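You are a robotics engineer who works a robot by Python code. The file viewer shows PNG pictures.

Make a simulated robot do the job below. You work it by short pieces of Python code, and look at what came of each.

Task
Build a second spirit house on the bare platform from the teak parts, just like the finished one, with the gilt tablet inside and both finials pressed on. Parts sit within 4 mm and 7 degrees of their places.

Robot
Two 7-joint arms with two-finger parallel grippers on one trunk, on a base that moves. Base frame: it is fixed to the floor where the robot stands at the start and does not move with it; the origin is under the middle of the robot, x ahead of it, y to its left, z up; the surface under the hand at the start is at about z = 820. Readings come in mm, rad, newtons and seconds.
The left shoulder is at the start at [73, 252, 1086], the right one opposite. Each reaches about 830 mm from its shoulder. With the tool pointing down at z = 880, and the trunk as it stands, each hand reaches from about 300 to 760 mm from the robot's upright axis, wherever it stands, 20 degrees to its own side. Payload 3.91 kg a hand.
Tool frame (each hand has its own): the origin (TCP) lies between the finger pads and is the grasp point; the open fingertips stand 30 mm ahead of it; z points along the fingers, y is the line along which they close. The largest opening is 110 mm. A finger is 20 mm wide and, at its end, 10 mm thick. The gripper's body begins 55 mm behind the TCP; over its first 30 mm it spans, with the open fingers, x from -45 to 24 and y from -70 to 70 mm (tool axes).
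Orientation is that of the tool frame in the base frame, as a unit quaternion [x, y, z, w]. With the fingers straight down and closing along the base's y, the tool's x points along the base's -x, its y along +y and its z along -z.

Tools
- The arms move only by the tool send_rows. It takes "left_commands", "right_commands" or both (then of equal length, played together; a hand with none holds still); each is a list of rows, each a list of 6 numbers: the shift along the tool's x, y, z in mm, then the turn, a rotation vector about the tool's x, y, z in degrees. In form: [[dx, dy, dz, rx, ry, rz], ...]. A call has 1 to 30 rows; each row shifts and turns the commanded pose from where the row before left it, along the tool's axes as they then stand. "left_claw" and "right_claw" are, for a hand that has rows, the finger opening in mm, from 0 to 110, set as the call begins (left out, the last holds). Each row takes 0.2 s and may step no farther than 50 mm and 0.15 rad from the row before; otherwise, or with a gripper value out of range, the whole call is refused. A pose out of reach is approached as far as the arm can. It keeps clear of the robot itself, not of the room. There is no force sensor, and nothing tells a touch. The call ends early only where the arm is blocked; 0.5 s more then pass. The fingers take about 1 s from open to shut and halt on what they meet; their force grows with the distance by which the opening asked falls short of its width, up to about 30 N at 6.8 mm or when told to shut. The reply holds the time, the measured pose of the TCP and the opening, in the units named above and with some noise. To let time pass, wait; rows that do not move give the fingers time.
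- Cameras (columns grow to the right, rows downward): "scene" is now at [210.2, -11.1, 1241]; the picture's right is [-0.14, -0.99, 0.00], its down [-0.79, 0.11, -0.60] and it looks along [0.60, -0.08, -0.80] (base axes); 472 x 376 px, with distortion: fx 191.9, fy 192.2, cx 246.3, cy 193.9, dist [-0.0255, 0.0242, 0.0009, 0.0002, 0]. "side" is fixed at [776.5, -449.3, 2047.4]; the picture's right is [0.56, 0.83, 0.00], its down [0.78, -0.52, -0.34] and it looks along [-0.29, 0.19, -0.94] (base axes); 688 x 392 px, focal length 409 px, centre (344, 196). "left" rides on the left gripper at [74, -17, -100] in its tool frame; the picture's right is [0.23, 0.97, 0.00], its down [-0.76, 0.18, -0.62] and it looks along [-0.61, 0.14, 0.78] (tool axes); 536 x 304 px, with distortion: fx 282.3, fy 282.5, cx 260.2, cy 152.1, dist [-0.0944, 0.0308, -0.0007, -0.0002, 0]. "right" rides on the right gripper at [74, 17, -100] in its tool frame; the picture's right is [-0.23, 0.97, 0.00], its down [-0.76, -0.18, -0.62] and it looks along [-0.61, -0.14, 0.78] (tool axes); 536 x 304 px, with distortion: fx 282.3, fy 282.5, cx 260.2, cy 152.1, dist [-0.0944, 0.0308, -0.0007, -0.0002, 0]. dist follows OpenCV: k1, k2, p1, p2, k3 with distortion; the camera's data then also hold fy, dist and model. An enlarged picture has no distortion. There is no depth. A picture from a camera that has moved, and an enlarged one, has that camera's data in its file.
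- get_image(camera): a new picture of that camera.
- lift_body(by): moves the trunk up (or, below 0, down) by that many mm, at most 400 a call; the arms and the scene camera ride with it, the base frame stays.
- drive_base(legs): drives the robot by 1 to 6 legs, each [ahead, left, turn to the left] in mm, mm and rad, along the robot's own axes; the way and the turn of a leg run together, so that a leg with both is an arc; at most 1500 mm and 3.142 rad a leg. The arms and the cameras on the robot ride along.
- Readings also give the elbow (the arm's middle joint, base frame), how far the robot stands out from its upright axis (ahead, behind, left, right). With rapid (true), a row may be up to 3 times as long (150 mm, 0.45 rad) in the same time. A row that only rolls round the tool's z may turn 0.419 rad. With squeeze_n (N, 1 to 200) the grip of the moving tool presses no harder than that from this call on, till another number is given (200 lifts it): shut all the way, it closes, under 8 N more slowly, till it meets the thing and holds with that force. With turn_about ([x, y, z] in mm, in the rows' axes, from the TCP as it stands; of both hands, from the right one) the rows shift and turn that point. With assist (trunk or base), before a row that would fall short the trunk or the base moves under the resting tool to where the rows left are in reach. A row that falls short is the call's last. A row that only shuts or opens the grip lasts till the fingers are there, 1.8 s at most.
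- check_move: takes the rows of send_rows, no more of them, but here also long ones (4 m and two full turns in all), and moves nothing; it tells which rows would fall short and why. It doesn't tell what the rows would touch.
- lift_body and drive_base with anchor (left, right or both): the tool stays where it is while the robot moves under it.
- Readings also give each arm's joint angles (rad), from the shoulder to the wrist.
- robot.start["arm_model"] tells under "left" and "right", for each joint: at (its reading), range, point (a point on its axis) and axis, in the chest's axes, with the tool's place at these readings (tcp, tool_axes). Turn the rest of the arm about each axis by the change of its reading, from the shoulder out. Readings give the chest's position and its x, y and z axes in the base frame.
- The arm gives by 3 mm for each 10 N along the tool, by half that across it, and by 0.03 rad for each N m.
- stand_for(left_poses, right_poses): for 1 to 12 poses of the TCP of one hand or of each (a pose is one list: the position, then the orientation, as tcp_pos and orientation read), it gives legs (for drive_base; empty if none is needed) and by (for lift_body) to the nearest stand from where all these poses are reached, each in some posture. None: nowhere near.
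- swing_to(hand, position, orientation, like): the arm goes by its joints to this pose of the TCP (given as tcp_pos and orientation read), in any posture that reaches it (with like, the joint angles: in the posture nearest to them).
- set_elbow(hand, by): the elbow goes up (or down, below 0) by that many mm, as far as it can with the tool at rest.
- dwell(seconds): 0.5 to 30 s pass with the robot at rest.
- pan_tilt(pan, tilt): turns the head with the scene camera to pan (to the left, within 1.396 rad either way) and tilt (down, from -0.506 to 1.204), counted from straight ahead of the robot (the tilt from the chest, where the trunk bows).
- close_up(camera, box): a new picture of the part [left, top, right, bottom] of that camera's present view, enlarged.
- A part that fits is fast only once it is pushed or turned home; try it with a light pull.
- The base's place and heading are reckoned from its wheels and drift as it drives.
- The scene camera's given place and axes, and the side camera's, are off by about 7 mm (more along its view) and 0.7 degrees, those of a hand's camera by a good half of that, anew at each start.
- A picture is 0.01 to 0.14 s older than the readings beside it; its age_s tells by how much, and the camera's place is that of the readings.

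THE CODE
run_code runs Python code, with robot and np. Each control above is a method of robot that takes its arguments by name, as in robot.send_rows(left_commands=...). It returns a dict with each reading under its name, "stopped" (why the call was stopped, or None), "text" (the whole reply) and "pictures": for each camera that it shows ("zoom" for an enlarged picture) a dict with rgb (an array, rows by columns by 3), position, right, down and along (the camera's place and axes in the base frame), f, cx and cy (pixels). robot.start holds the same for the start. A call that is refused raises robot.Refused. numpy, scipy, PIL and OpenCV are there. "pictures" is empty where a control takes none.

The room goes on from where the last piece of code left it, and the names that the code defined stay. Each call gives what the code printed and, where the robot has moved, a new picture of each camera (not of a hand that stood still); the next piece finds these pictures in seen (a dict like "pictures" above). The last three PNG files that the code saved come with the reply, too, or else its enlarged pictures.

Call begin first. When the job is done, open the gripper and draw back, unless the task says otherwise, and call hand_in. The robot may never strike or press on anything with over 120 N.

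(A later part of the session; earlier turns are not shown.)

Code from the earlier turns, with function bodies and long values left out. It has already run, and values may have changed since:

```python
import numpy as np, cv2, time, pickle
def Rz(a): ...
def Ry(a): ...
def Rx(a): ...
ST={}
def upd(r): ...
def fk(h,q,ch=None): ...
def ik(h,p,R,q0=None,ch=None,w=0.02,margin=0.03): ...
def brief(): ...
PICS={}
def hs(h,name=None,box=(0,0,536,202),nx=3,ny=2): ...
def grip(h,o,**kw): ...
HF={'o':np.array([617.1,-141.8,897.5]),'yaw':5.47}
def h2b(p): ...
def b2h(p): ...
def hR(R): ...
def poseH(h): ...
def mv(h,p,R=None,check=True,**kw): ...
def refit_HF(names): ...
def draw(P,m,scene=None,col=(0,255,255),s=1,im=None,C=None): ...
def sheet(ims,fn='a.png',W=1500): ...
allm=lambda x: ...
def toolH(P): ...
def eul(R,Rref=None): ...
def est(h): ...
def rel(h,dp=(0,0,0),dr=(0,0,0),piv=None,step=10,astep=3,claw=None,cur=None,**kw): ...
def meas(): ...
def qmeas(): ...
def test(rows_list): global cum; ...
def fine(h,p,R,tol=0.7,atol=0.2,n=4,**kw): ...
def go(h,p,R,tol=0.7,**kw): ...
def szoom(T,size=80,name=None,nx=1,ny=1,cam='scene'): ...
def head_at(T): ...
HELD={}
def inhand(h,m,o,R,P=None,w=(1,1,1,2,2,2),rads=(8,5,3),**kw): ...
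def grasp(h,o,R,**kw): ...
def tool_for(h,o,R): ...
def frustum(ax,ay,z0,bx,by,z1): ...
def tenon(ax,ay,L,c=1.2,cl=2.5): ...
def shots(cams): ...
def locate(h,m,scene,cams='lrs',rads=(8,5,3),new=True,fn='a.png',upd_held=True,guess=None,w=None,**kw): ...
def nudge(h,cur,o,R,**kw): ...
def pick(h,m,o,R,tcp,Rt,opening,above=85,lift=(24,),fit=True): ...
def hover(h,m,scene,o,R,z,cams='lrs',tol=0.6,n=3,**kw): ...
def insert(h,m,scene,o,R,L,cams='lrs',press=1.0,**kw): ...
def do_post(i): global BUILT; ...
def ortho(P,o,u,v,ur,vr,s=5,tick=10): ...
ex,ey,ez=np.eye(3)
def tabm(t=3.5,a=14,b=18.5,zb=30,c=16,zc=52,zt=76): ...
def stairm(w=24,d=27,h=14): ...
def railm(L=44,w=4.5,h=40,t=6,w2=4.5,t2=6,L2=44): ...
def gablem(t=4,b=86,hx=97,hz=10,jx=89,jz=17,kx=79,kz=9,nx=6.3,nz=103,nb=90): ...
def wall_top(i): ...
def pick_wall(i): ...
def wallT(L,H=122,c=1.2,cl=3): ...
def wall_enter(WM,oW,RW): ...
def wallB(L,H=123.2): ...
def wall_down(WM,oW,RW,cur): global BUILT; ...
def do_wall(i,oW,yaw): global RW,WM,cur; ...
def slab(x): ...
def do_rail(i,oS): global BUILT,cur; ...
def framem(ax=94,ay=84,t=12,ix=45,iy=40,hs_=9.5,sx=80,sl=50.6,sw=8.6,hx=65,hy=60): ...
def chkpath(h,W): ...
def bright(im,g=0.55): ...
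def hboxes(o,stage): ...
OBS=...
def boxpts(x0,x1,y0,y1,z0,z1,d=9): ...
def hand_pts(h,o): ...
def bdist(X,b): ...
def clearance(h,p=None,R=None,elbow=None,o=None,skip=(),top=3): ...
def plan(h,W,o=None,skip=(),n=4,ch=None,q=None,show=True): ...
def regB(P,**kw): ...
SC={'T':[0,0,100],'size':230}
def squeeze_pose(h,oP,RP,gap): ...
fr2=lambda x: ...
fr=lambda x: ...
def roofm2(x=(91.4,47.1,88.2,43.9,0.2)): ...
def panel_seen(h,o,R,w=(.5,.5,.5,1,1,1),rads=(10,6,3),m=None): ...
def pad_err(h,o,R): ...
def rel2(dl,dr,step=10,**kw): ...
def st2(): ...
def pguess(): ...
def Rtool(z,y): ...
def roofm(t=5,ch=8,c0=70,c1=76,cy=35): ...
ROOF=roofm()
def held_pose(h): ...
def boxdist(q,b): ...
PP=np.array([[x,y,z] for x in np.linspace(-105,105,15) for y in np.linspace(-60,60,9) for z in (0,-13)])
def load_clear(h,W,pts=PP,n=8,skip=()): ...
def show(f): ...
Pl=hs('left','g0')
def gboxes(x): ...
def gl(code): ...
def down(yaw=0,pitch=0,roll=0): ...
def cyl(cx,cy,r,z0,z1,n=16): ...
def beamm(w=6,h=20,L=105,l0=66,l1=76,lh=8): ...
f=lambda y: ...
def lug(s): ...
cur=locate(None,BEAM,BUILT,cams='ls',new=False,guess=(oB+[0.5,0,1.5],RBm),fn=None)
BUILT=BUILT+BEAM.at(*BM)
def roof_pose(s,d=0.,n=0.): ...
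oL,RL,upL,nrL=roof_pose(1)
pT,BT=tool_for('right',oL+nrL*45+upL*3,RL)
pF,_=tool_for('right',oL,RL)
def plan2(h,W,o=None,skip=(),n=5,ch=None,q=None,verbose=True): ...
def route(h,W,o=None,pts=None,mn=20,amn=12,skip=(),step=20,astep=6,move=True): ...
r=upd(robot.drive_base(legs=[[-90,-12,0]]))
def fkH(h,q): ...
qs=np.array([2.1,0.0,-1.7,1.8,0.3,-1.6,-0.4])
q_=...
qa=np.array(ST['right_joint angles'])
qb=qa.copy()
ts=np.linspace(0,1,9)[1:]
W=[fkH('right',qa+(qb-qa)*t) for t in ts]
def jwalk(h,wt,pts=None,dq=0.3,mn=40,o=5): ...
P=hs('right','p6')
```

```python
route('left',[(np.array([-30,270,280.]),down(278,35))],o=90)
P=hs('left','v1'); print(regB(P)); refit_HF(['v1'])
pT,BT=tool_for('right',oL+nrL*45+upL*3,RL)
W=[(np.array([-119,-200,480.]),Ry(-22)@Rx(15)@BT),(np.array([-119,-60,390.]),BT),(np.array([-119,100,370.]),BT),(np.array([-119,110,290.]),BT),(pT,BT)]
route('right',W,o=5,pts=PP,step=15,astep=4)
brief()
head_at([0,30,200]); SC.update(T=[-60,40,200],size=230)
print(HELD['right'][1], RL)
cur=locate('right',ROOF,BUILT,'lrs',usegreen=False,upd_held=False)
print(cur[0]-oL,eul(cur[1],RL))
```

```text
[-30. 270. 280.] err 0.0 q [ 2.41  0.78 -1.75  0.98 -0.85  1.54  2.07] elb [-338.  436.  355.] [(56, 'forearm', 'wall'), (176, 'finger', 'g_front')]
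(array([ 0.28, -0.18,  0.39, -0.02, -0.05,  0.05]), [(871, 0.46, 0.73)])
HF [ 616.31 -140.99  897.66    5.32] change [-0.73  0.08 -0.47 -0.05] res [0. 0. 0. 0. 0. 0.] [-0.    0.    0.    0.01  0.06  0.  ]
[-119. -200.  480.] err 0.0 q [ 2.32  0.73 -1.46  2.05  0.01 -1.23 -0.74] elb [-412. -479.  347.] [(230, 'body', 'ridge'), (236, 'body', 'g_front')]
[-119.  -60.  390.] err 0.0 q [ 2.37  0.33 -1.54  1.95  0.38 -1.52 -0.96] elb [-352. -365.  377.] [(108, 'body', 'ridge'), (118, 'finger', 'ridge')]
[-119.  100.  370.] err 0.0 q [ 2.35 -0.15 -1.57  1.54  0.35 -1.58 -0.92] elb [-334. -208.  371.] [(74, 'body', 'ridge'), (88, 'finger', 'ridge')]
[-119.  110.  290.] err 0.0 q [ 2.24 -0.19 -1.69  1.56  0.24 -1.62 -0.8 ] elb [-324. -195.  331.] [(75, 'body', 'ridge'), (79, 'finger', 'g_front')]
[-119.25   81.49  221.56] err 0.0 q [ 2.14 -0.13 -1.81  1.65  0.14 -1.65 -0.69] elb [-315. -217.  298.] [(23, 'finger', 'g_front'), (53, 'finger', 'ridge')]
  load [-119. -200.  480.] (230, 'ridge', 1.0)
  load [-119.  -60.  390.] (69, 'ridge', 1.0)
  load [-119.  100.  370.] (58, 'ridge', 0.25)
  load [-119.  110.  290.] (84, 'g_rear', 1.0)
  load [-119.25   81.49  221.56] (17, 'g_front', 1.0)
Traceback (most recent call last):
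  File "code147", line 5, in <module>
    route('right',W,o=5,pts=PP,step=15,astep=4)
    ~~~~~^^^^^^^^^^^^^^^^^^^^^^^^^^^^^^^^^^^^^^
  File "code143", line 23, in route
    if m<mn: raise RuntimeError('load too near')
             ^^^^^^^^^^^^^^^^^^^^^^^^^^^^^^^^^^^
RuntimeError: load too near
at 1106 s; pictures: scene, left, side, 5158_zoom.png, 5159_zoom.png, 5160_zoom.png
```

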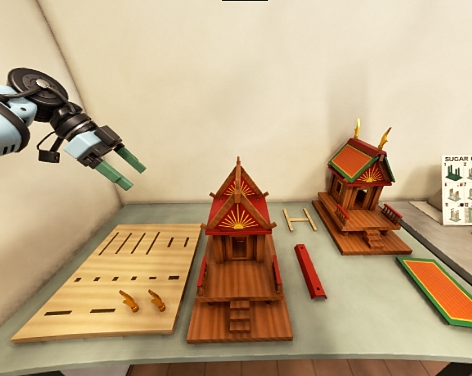

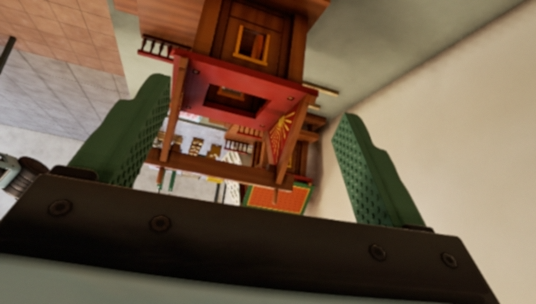

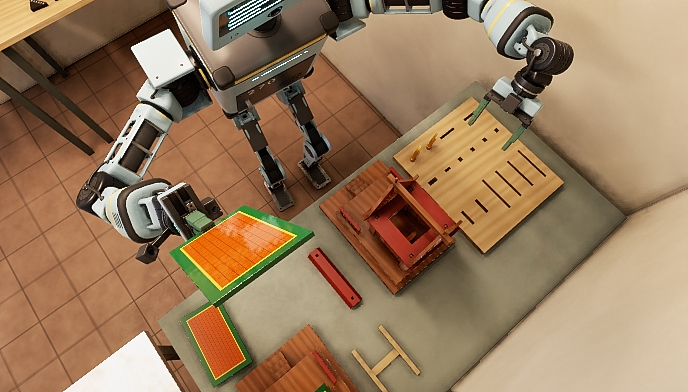

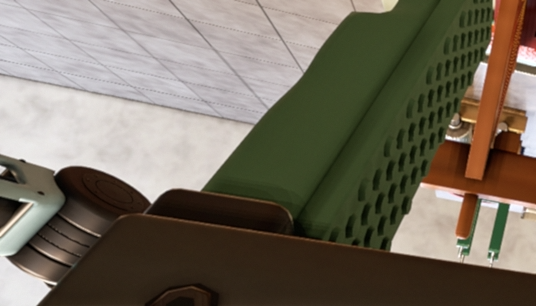

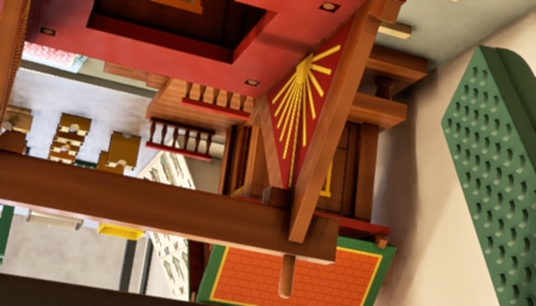

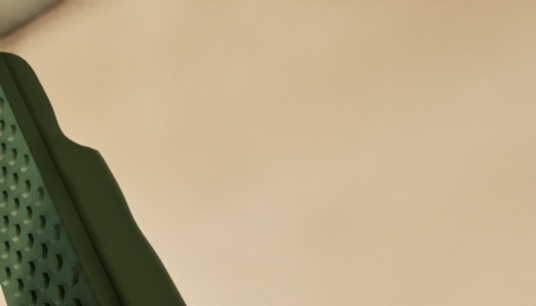

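```python
mv('left',[-30,270,280.],down(271,35),claw=110)
route('right',W,o=5,pts=PP,step=15,astep=4,mn=15)
brief()
head_at([0,30,200]); SC.update(T=[-60,40,200],size=230)
cur=locate('right',ROOF,BUILT,'lrs',usegreen=False,upd_held=False,fn=None)
print(cur[0]-oL,eul(cur[1],RL))
m_=ROOF.at(*cur)
sheet([draw(PICS[k],m_+BUILT) for k in 'lrs'])
```

```text
[-119. -200.  480.] err 0.0 q [ 2.32  0.73 -1.46  2.05  0.01 -1.23 -0.74] elb [-412. -479.  347.] [(230, 'body', 'ridge'), (236, 'body', 'g_front')]
[-119.  -60.  390.] err 0.0 q [ 2.37  0.33 -1.54  1.95  0.38 -1.52 -0.96] elb [-352. -365.  377.] [(108, 'body', 'ridge'), (118, 'finger', 'ridge')]
[-119.  100.  370.] err 0.0 q [ 2.35 -0.15 -1.57  1.54  0.35 -1.58 -0.92] elb [-334. -208.  371.] [(74, 'body', 'ridge'), (88, 'finger', 'ridge')]
[-119.  110.  290.] err 0.0 q [ 2.24 -0.19 -1.69  1.56  0.24 -1.62 -0.8 ] elb [-324. -195.  331.] [(75, 'body', 'ridge'), (79, 'finger', 'g_front')]
[-119.25   81.49  221.56] err 0.0 q [ 2.14 -0.13 -1.81  1.65  0.14 -1.65 -0.69] elb [-316. -217.  298.] [(23, 'finger', 'g_front'), (53, 'finger', 'ridge')]
  load [-119. -200.  480.] (230, 'ridge', 1.0)
  load [-119.  -60.  390.] (69, 'ridge', 1.0)
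  load [-119.  100.  370.] (58, 'ridge', 0.25)
  load [-119.  110.  290.] (84, 'g_rear', 1.0)
  load [-119.25   81.49  221.56] (17, 'g_front', 1.0)
left [ 561.6  125.6 1179.9] z [ 0.07 -0.56 -0.82] y [ 0.99  0.11 -0.  ] open 109.9 q [ 2.42  0.73 -1.76  0.88 -0.81  1.64  1.93] elb [252.9, 248.3, 1249.7]
right [ 490.1  -72.9 1117.8] z [ 1.    0.09 -0.  ] y [ 0.07 -0.81 -0.58] open 5.2 q [ 2.19 -0.13 -1.83  1.67  0.18 -1.65 -0.66] elb [322.2, -384.7, 1202.3]
base [-57.5, -207.5, -0.006] chest [-16.4, -204.1, 1160.6] [0.9035, -0.0062, -0.4285] trunk [-417.0, 98.0]
   part [ -0.68  81.33 220.74] rot [-54.79  -0.63  -0.25] sd 0.08 [(829, 0.33, 0.75), (444, 0.44, 0.76), (658, 0.6, 0.62)]
[-0.43 32.81 26.17] [-0.07 -0.64  0.06]
at 1120 s; pictures: scene, right, left, side, a.png
```

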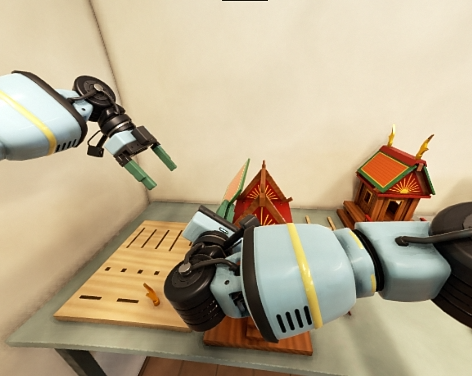

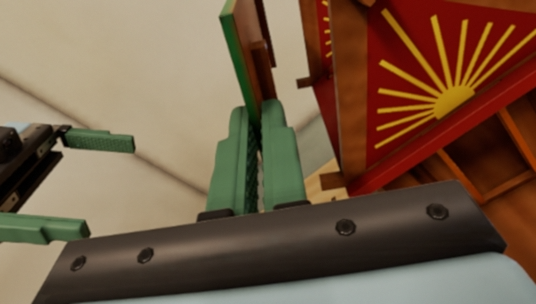

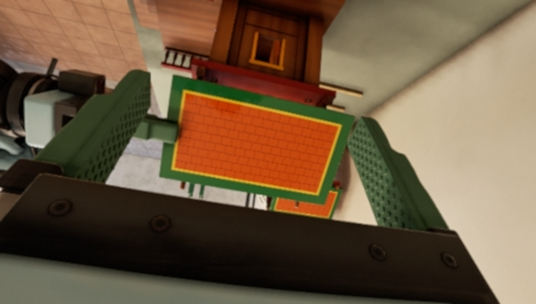

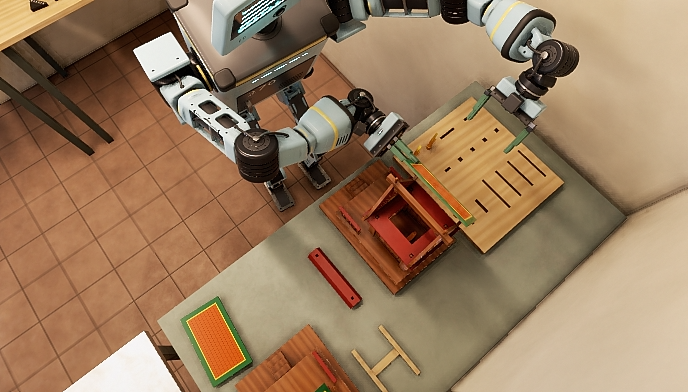

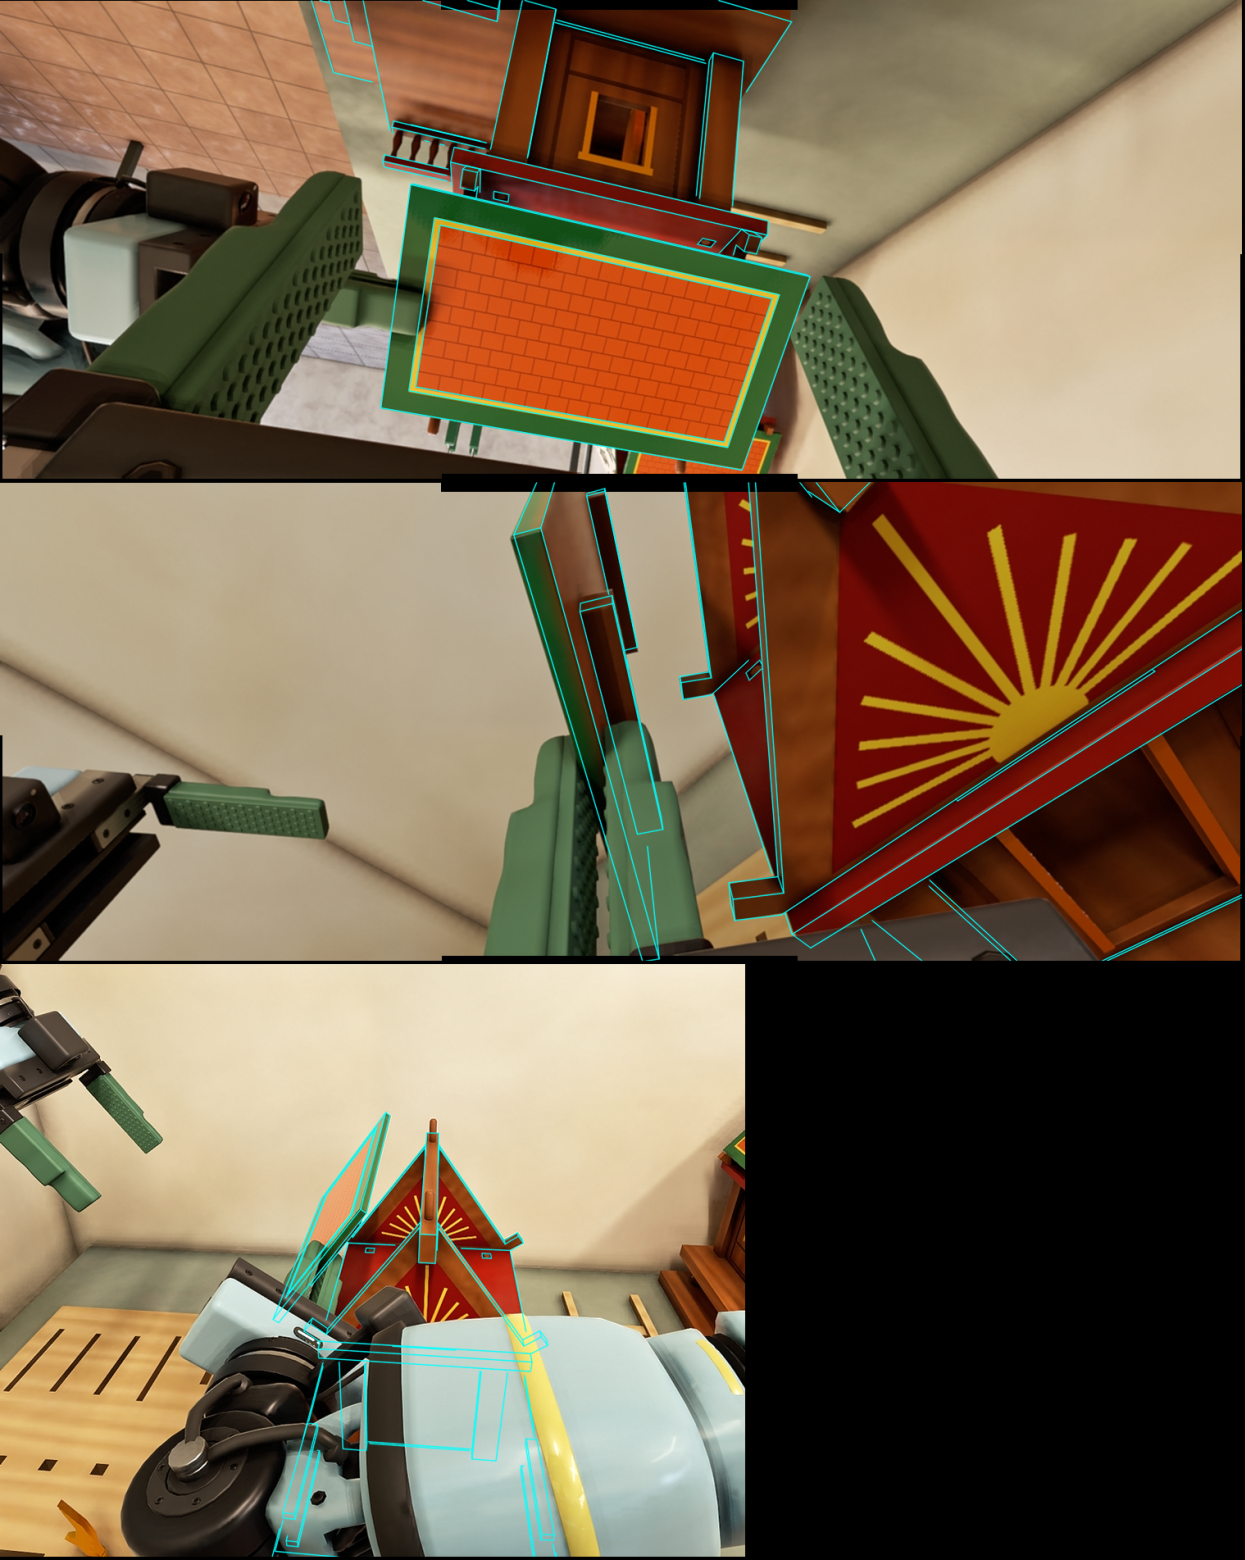

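```python
def rloc(h,s,cams,Rr=None,**kw):
    o_,R_,up,nr=roof_pose(s)
    if Rr is not None: R_=Rr
    cur=locate(h,ROOF,BUILT,cams,usegreen=False,fn=None,**kw); e=cur[0]-o_
    print('   x,d,n',np.round([e[0],e@up,e@nr],2),'rot(x,up,n)',np.round(np.array([ex,up,nr])@eul(cur[1],R_),2))
    return cur
def rgo(h,s,cur,d,n,Rr=None,step=2.5):
    o_,R_,up,nr=roof_pose(s,d,n)
    nudge(h,cur,o_,R_ if Rr is None else Rr,step=step)
rgo('right',1,cur,3,21,step=4); cur=rloc('right',1,'lrs')
rgo('right',1,cur,3,11); cur=rloc('right',1,'lrs')
m_=ROOF.at(*cur)
sheet([draw(PICS[k],m_,BUILT) for k in 'lr'])
```

```text
in-hand change [-0.54  0.72  1.  ] [-0.04  0.49 -0.47]
   part [ -0.02  63.34 209.28] rot [-54.79   0.33  -0.19] sd 0.07 [(827, 0.37, 0.77), (469, 0.48, 0.76), (642, 0.55, 0.64)]
   x,d,n [ 0.23  3.45 20.59] rot(x,up,n) [-0.07 -0.36 -0.02]
   in-hand change [ 0.15 -0.02 -0.19] [-0.    0.33 -0.21]
   part [  1.1   56.68 204.34] rot [-54.93  -0.11  -0.13] sd 0.07 [(865, 0.36, 0.77), (371, 0.57, 0.69), (660, 0.54, 0.65)]
   x,d,n [ 1.35  3.27 12.3 ] rot(x,up,n) [-0.21  0.03 -0.16]
at 1123 s; pictures: scene, right, side, a.png
```

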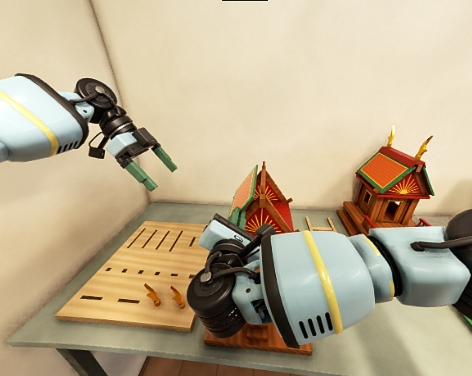

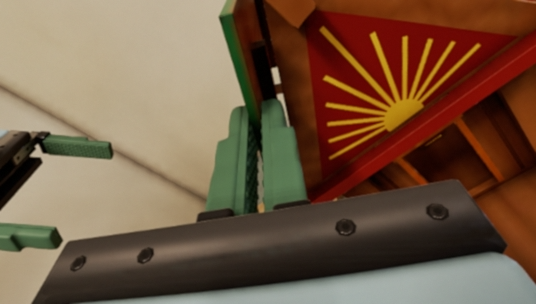

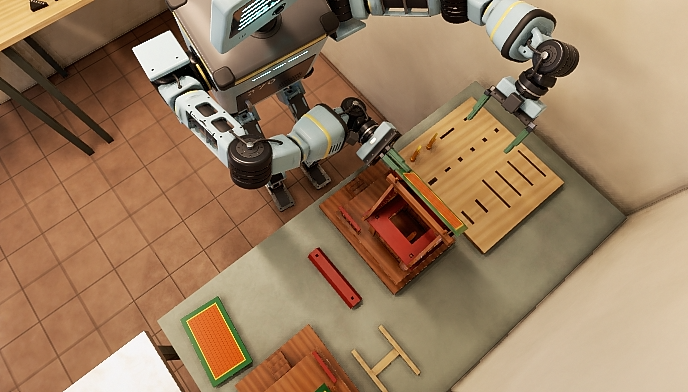

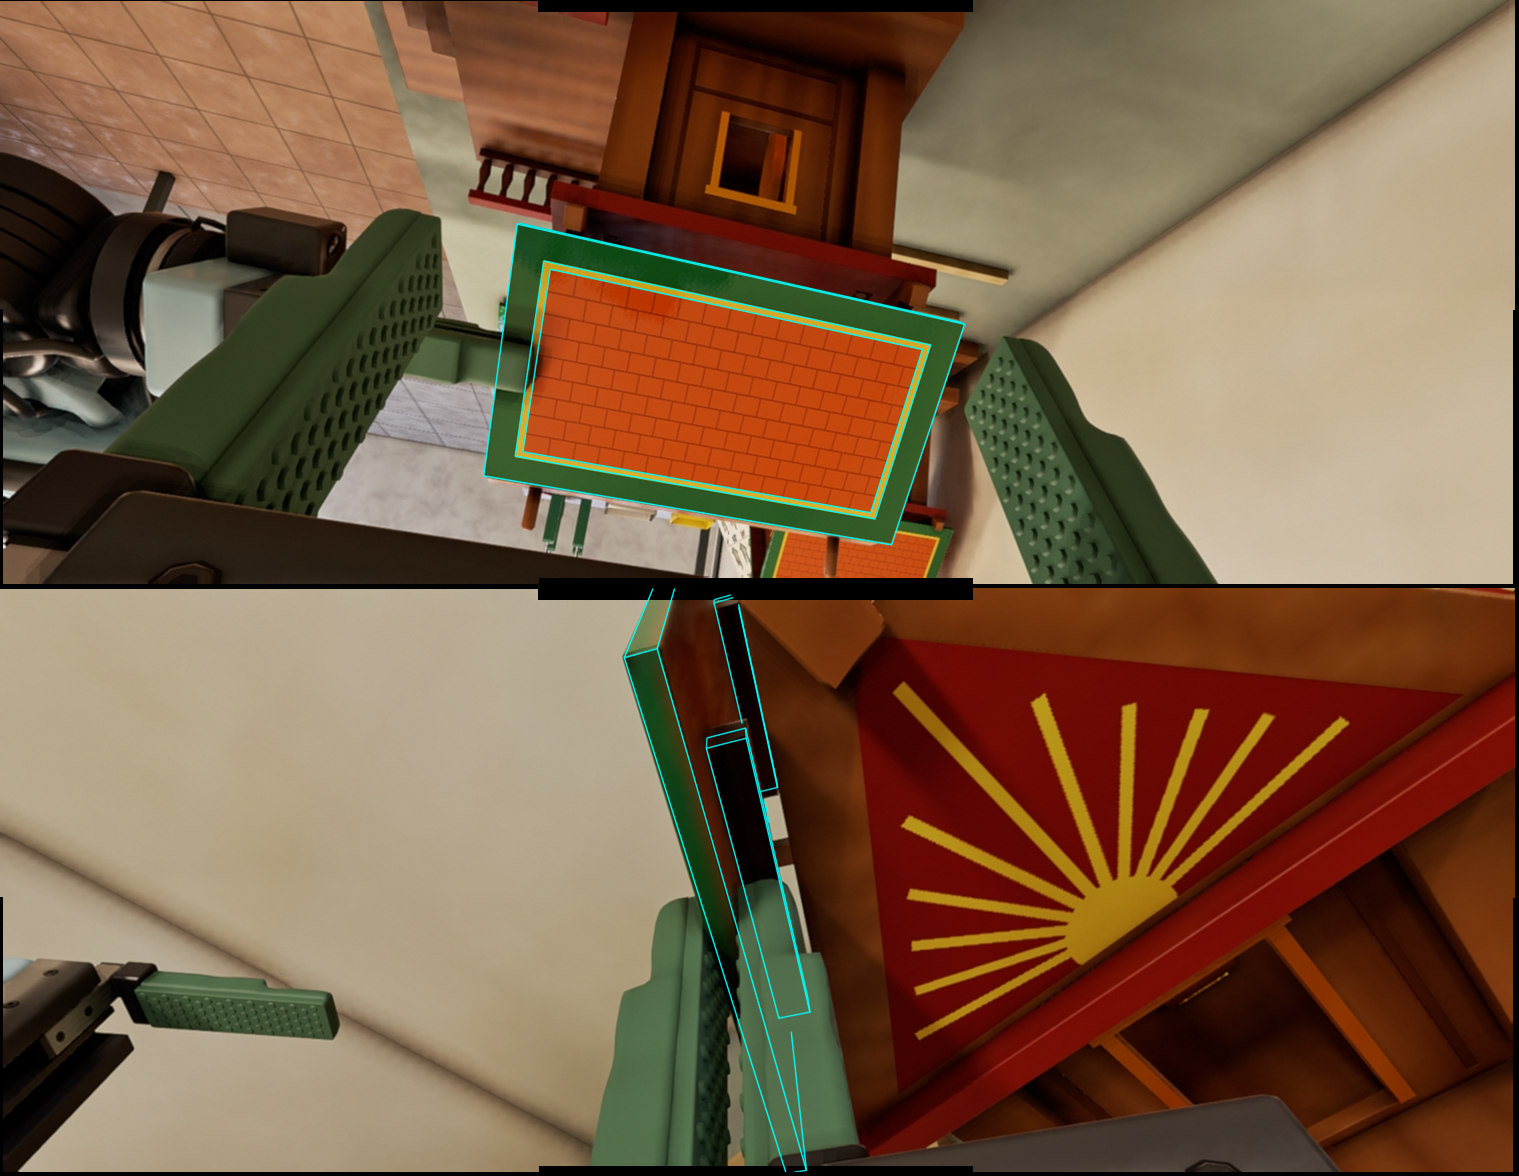

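```python
rgo('right',1,cur,2.5,10); cur=rloc('right',1,'lrs')
rgo('right',1,cur,2.5,5,step=1.5); cur=rloc('right',1,'lrs')
e=cur[0]-oL; assert e@nrL<7.5 and abs(e[0])<2
rgo('right',1,cur,1.5,1.0,step=1.5); cur=rloc('right',1,'lrs')
m_=ROOF.at(*cur)
sheet([draw(PICS[k],m_,BUILT) for k in 'lr'])
```

```text
in-hand change [0.45 0.12 0.03] [-0.1   0.22  0.01]
   part [ -0.85  55.25 202.2 ] rot [-54.97   0.15   0.03] sd 0.06 [(882, 0.32, 0.79), (313, 0.49, 0.73), (673, 0.56, 0.65)]
   x,d,n [-0.6   2.35  9.9 ] rot(x,up,n) [-0.25 -0.11  0.09]
   in-hand change [-0.78  0.13  0.88] [-0.3  -0.29  0.14]
   part [ -0.18  51.1  200.76] rot [-54.26   0.01  -0.14] sd 0.07 [(877, 0.35, 0.78), (268, 0.45, 0.71), (639, 0.45, 0.68)]
   x,d,n [0.07 3.56 5.68] rot(x,up,n) [ 0.46 -0.07 -0.11]
   in-hand change [ 0.04 -0.91 -0.26] [ 0.26 -0.01  0.3 ]
   part [ -0.38  48.73 196.61] rot [-54.48  -0.06   0.03] sd 0.07 [(856, 0.45, 0.81), (291, 0.49, 0.67), (660, 0.41, 0.69)]
   x,d,n [-0.13  1.55  1.34] rot(x,up,n) [0.24 0.06 0.  ]
at 1126 s; pictures: scene, right, side, a.png
```

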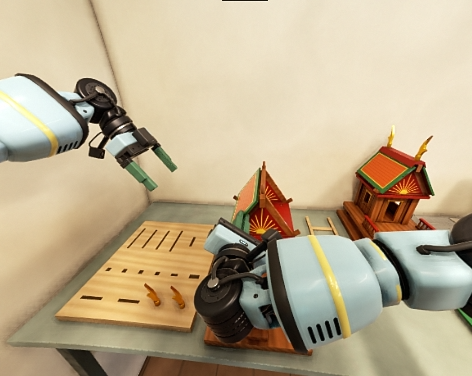

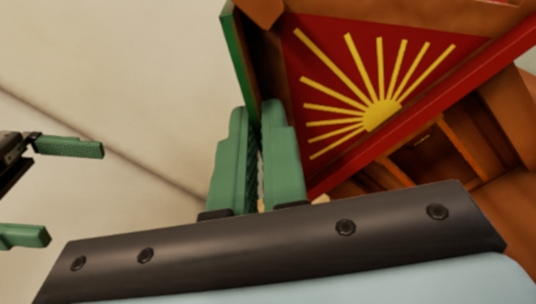

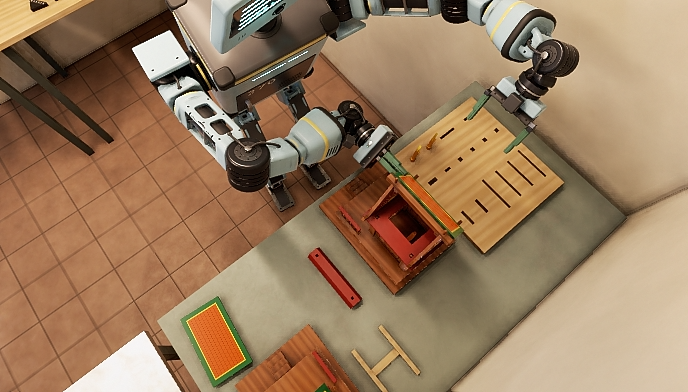

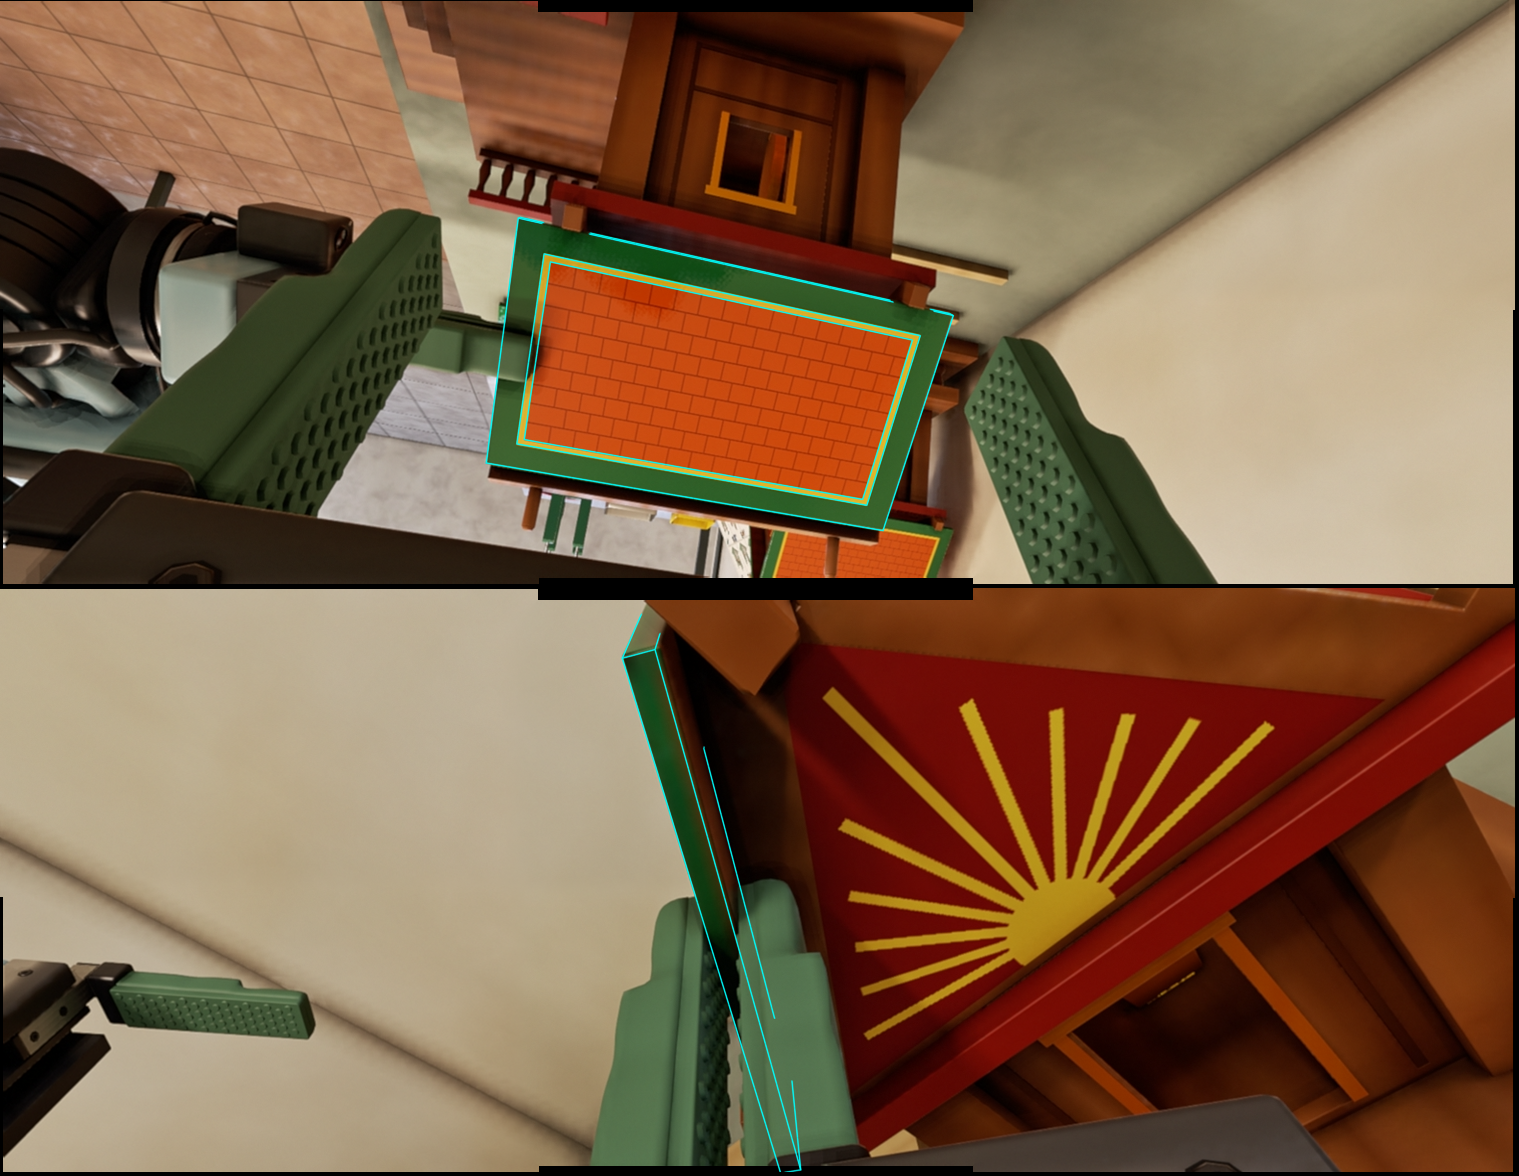

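```python
rgo('right',1,cur,0.2,0.2,step=1.0); cur=rloc('right',1,'lrs')
grip('right',22); upd(robot.dwell(seconds=0.8))
rel('right',[-30,0,0],step=5); rel('right',[-40,0,0],step=15)
cur=rloc(None,1,'lrs',guess=(oL,RL))
RFL=cur
m_=ROOF.at(*cur)
sheet([draw(PICS[k],m_,BUILT) for k in 'lr'])
```

```text
in-hand change [ 0.3  -0.21 -0.51] [ 0.17  0.11 -0.02]
   part [ -0.46  49.04 195.72] rot [-54.57  -0.05  -0.04] sd 0.07 [(864, 0.42, 0.78), (283, 0.45, 0.72), (661, 0.54, 0.64)]
   x,d,n [-0.21  0.64  1.08] rot(x,up,n) [ 0.15  0.02 -0.06]
   part [ -0.45  49.16 196.02] rot [-54.56  -0.25   0.13] sd 0.07 [(854, 0.43, 0.82), (506, 0.66, 0.7), (754, 0.5, 0.71)]
   x,d,n [-0.2   0.82  1.35] rot(x,up,n) [ 0.16  0.27 -0.  ]
at 1131 s; pictures: scene, right, side, a.png
```

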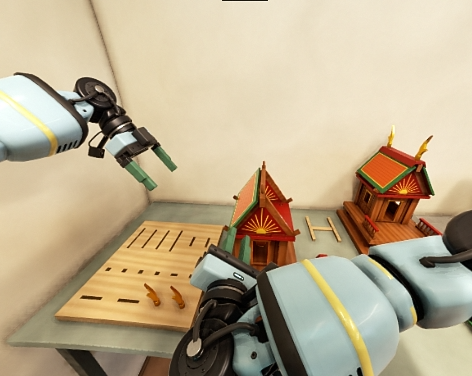

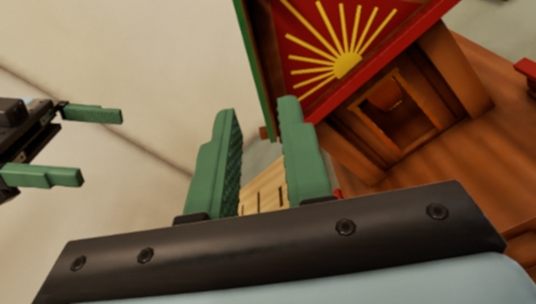

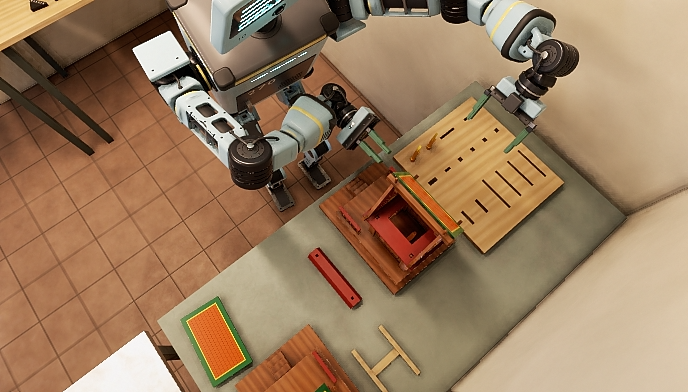

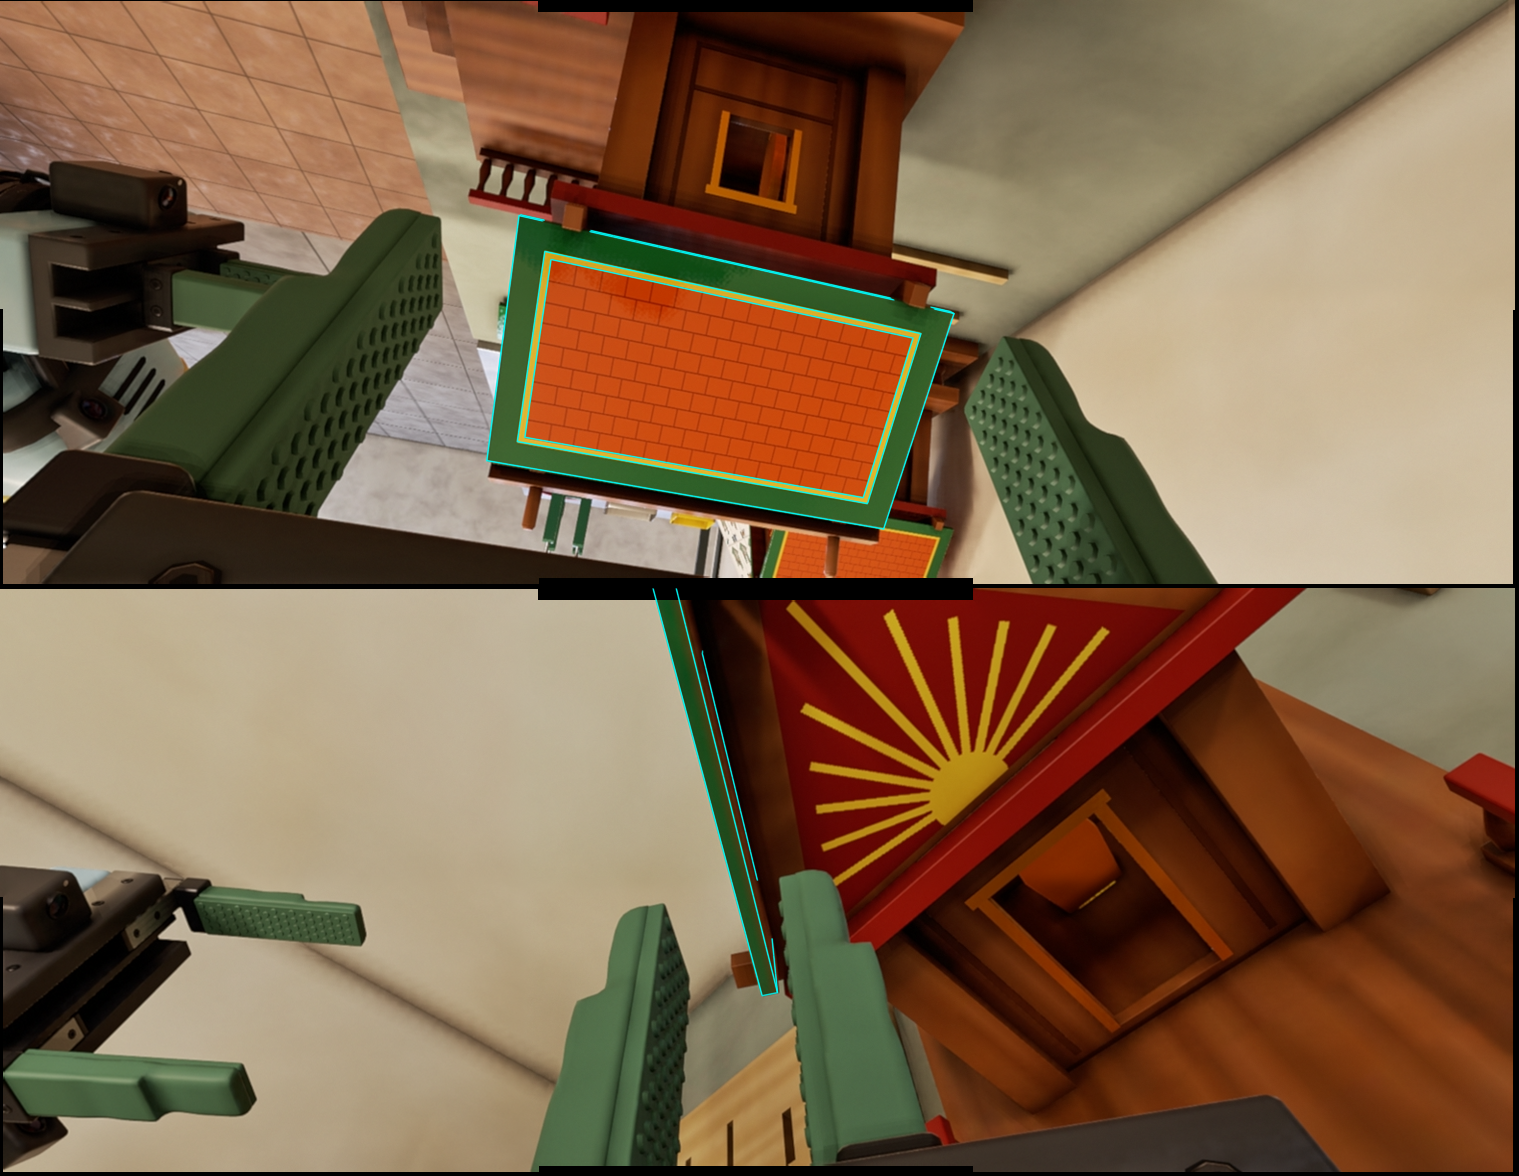

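```python
BUILT=BUILT+ROOF.at(*RFL)
OBS['roofL']=[np.array([-106.,106,0,w,135,z]) for w,z in [(88,160),(76,178),(63,196),(51,213),(38,231),(26,247)]]
route('left',[(np.array([-200,260,340.]),down(271,25))],o=110)
route('right',[(np.array([-200,-60,230.]),BT),(np.array([-200,-200,260.]),Ry(20)@BT)],o=22)
r=upd(robot.drive_base(legs=[[15,-170,0]])); print(r['stopped']); brief()
print(poseH('left')[0],poseH('right')[0],b2h(ST['chest position']))
head_at([0,-300,50])
route('left',[(np.array([-120,200,300.]),down(295,35))],o=110)
P=hs('left','v1'); print(regB(P))
sheet([draw(P,BUILT),szoom([257,-488,200],260,'s',2,2)['rgb']])
```

```text
[-200.  260.  340.] err 0.0 q [ 2.73  1.07 -1.75  1.66 -0.86  1.68  2.41] elb [-423.  506.  376.] [(46, 'forearm', 'wall'), (189, 'wrist', 'wall')]
[-200.  -60.  230.] err 0.0 q [ 2.27  0.26 -1.88  2.28  0.15 -1.86 -0.59] elb [-331. -345.  333.] [(56, 'finger', 'roofL'), (59, 'finger', 'ridge')]
[-200. -200.  260.] err 0.0 q [ 2.43  0.82 -1.74  2.43  0.63 -1.43 -0.88] elb [-438. -501.  353.] [(88, 'finger', 'ridge'), (90, 'finger', 'g_front')]
None
left [ 405.8  -69.9 1235.4] z [ 0.05 -0.42 -0.91] y [0.99 0.11 0.  ] open 109.9 q [ 2.7   1.08 -1.73  1.67 -0.87  1.67  2.42] elb [161.1, 157.4, 1272.6]
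right [ 448.4 -531.  1153.4] z [ 0.94  0.09 -0.34] y [-0.12 -0.83 -0.54] open 22.3 q [ 2.41  0.83 -1.76  2.44  0.6  -1.42 -0.87] elb [239.8, -853.5, 1251.1]
base [-47.6, -370.0, -0.008] chest [-6.0, -374.2, 1167.3] [0.9085, -0.0059, -0.4179] trunk [-420.0, 95.0]
[-203.02   90.3   337.74] [-203.34 -372.77  255.74] [-641.25 -174.52  269.64]
[-120.  200.  300.] err 0.0 q [ 2.61  1.21 -1.79  1.42 -0.98  1.5   2.4 ] elb [-445.  361.  339.] [(96, 'finger', 'roofL'), (100, 'finger', 'ridge')]
(array([-0.22, -0.76,  0.33,  0.02,  0.01, -0.06]), [(602, 0.55, 0.67)])
at 1144 s; pictures: scene, right, left, side, a.png
```

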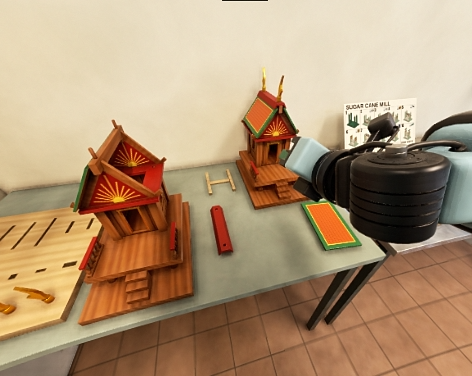

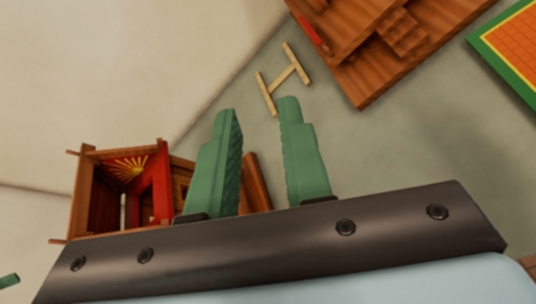

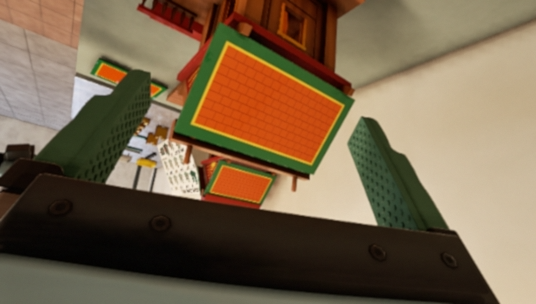

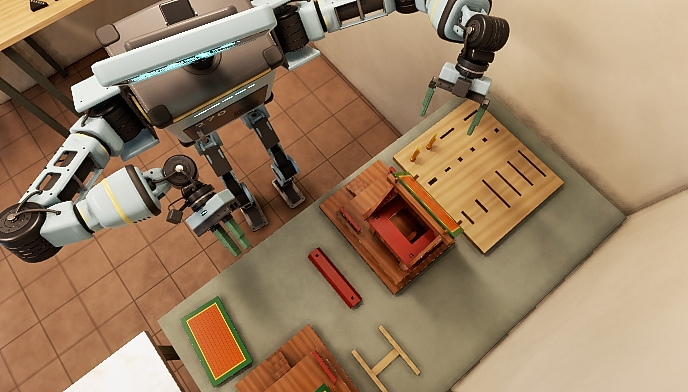

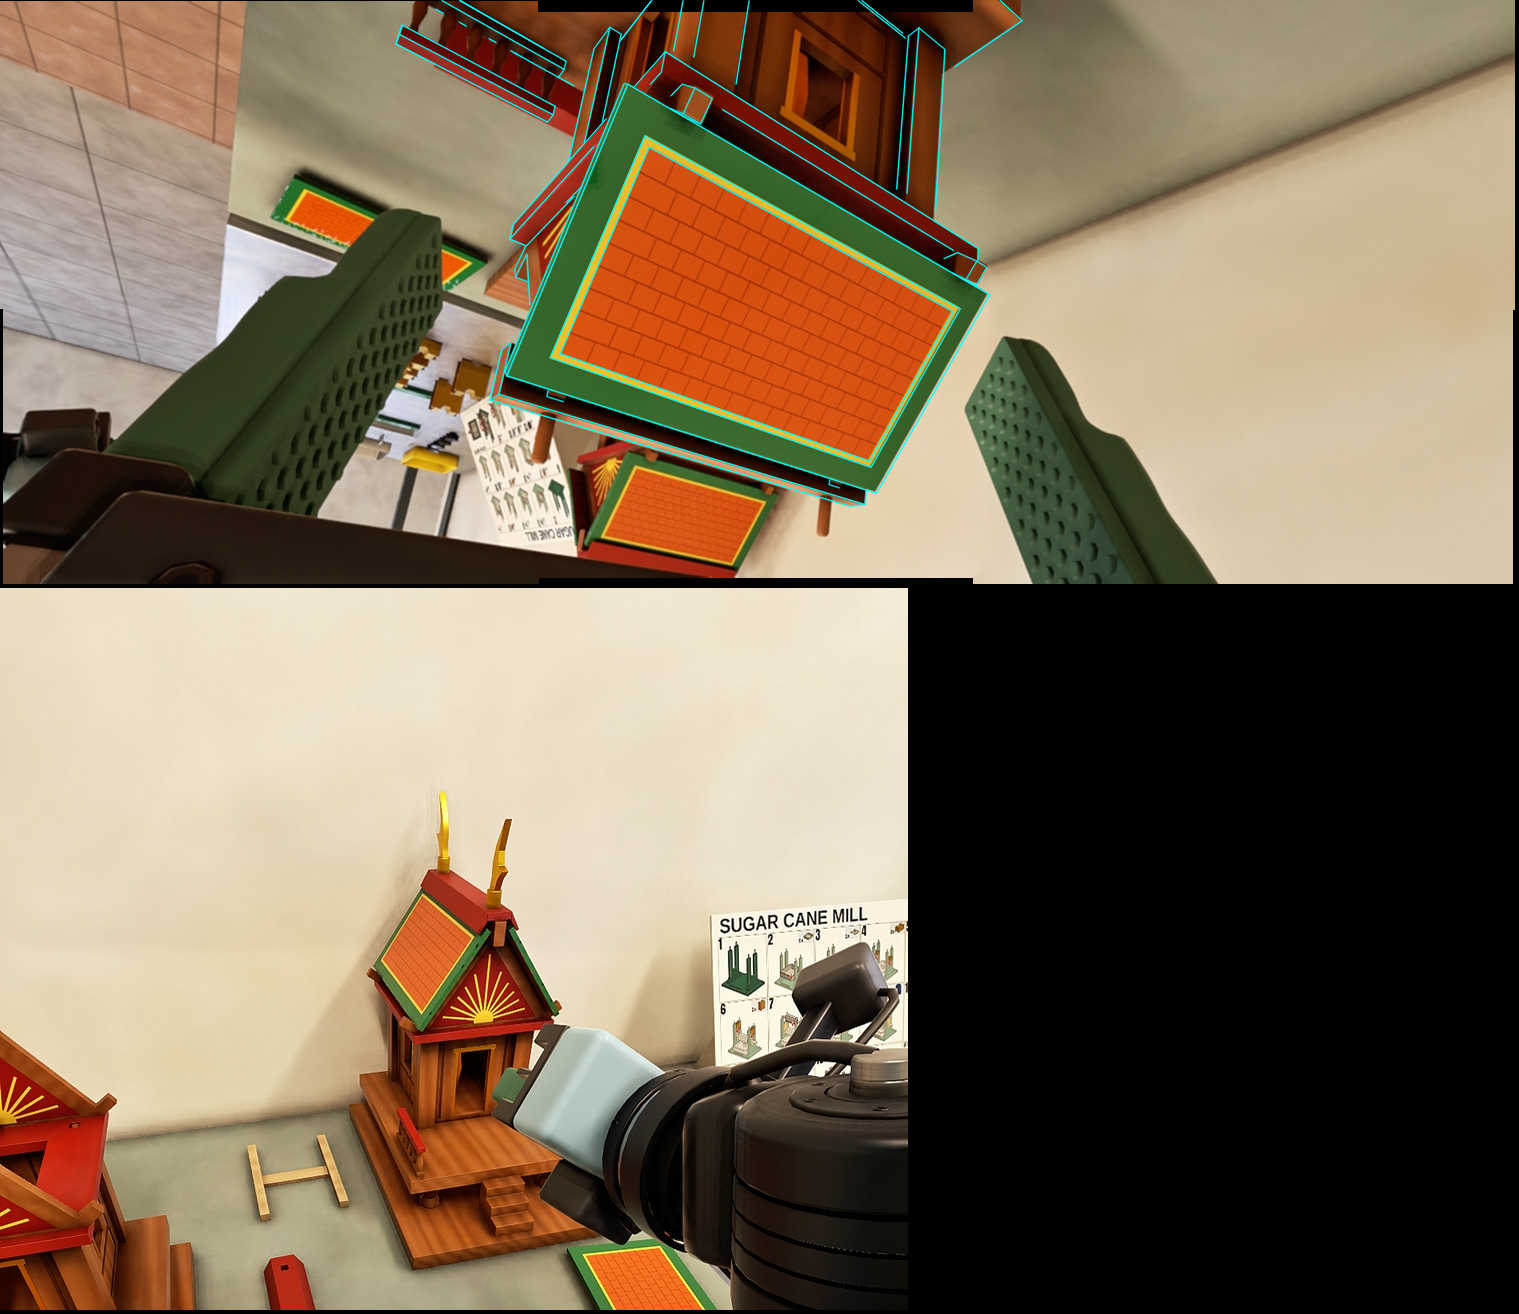

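```python
refit_HF(['v1'])
Rv=Rz(25)@Ry(-92)@down(180)
route('right',[(np.array([-120,-560,340.]),Rz(10)@Ry(-90)@Rx(0)@down(180)),(np.array([-20,-660,340.]),Rv)],o=22)
grip('right',110)
P=hs('right','fr1')
sheet([P['rgb']])
```

```text
HF [ 616.79 -140.02  897.4     5.38] change [ 0.48  0.96 -0.25  0.06] res [0. 0. 0. 0. 0. 0.] [ 0.   -0.    0.   -0.02 -0.02  0.  ]
[-120. -560.  340.] err 0.0 q [ 2.54  1.29 -1.94  2.03  0.33 -0.45 -1.72] elb [-573. -748.  314.] [(193, 'body', 'table'), (242, 'finger', 'fin')]
[ -20. -660.  340.] err 0.0 q [ 2.46  1.04 -2.08  1.22  0.38  0.42 -1.7 ] elb [-500. -718.  333.] [(91, 'body', 'table'), (115, 'wrist', 'table')]
at 1150 s; pictures: scene, right, side, a.png
```

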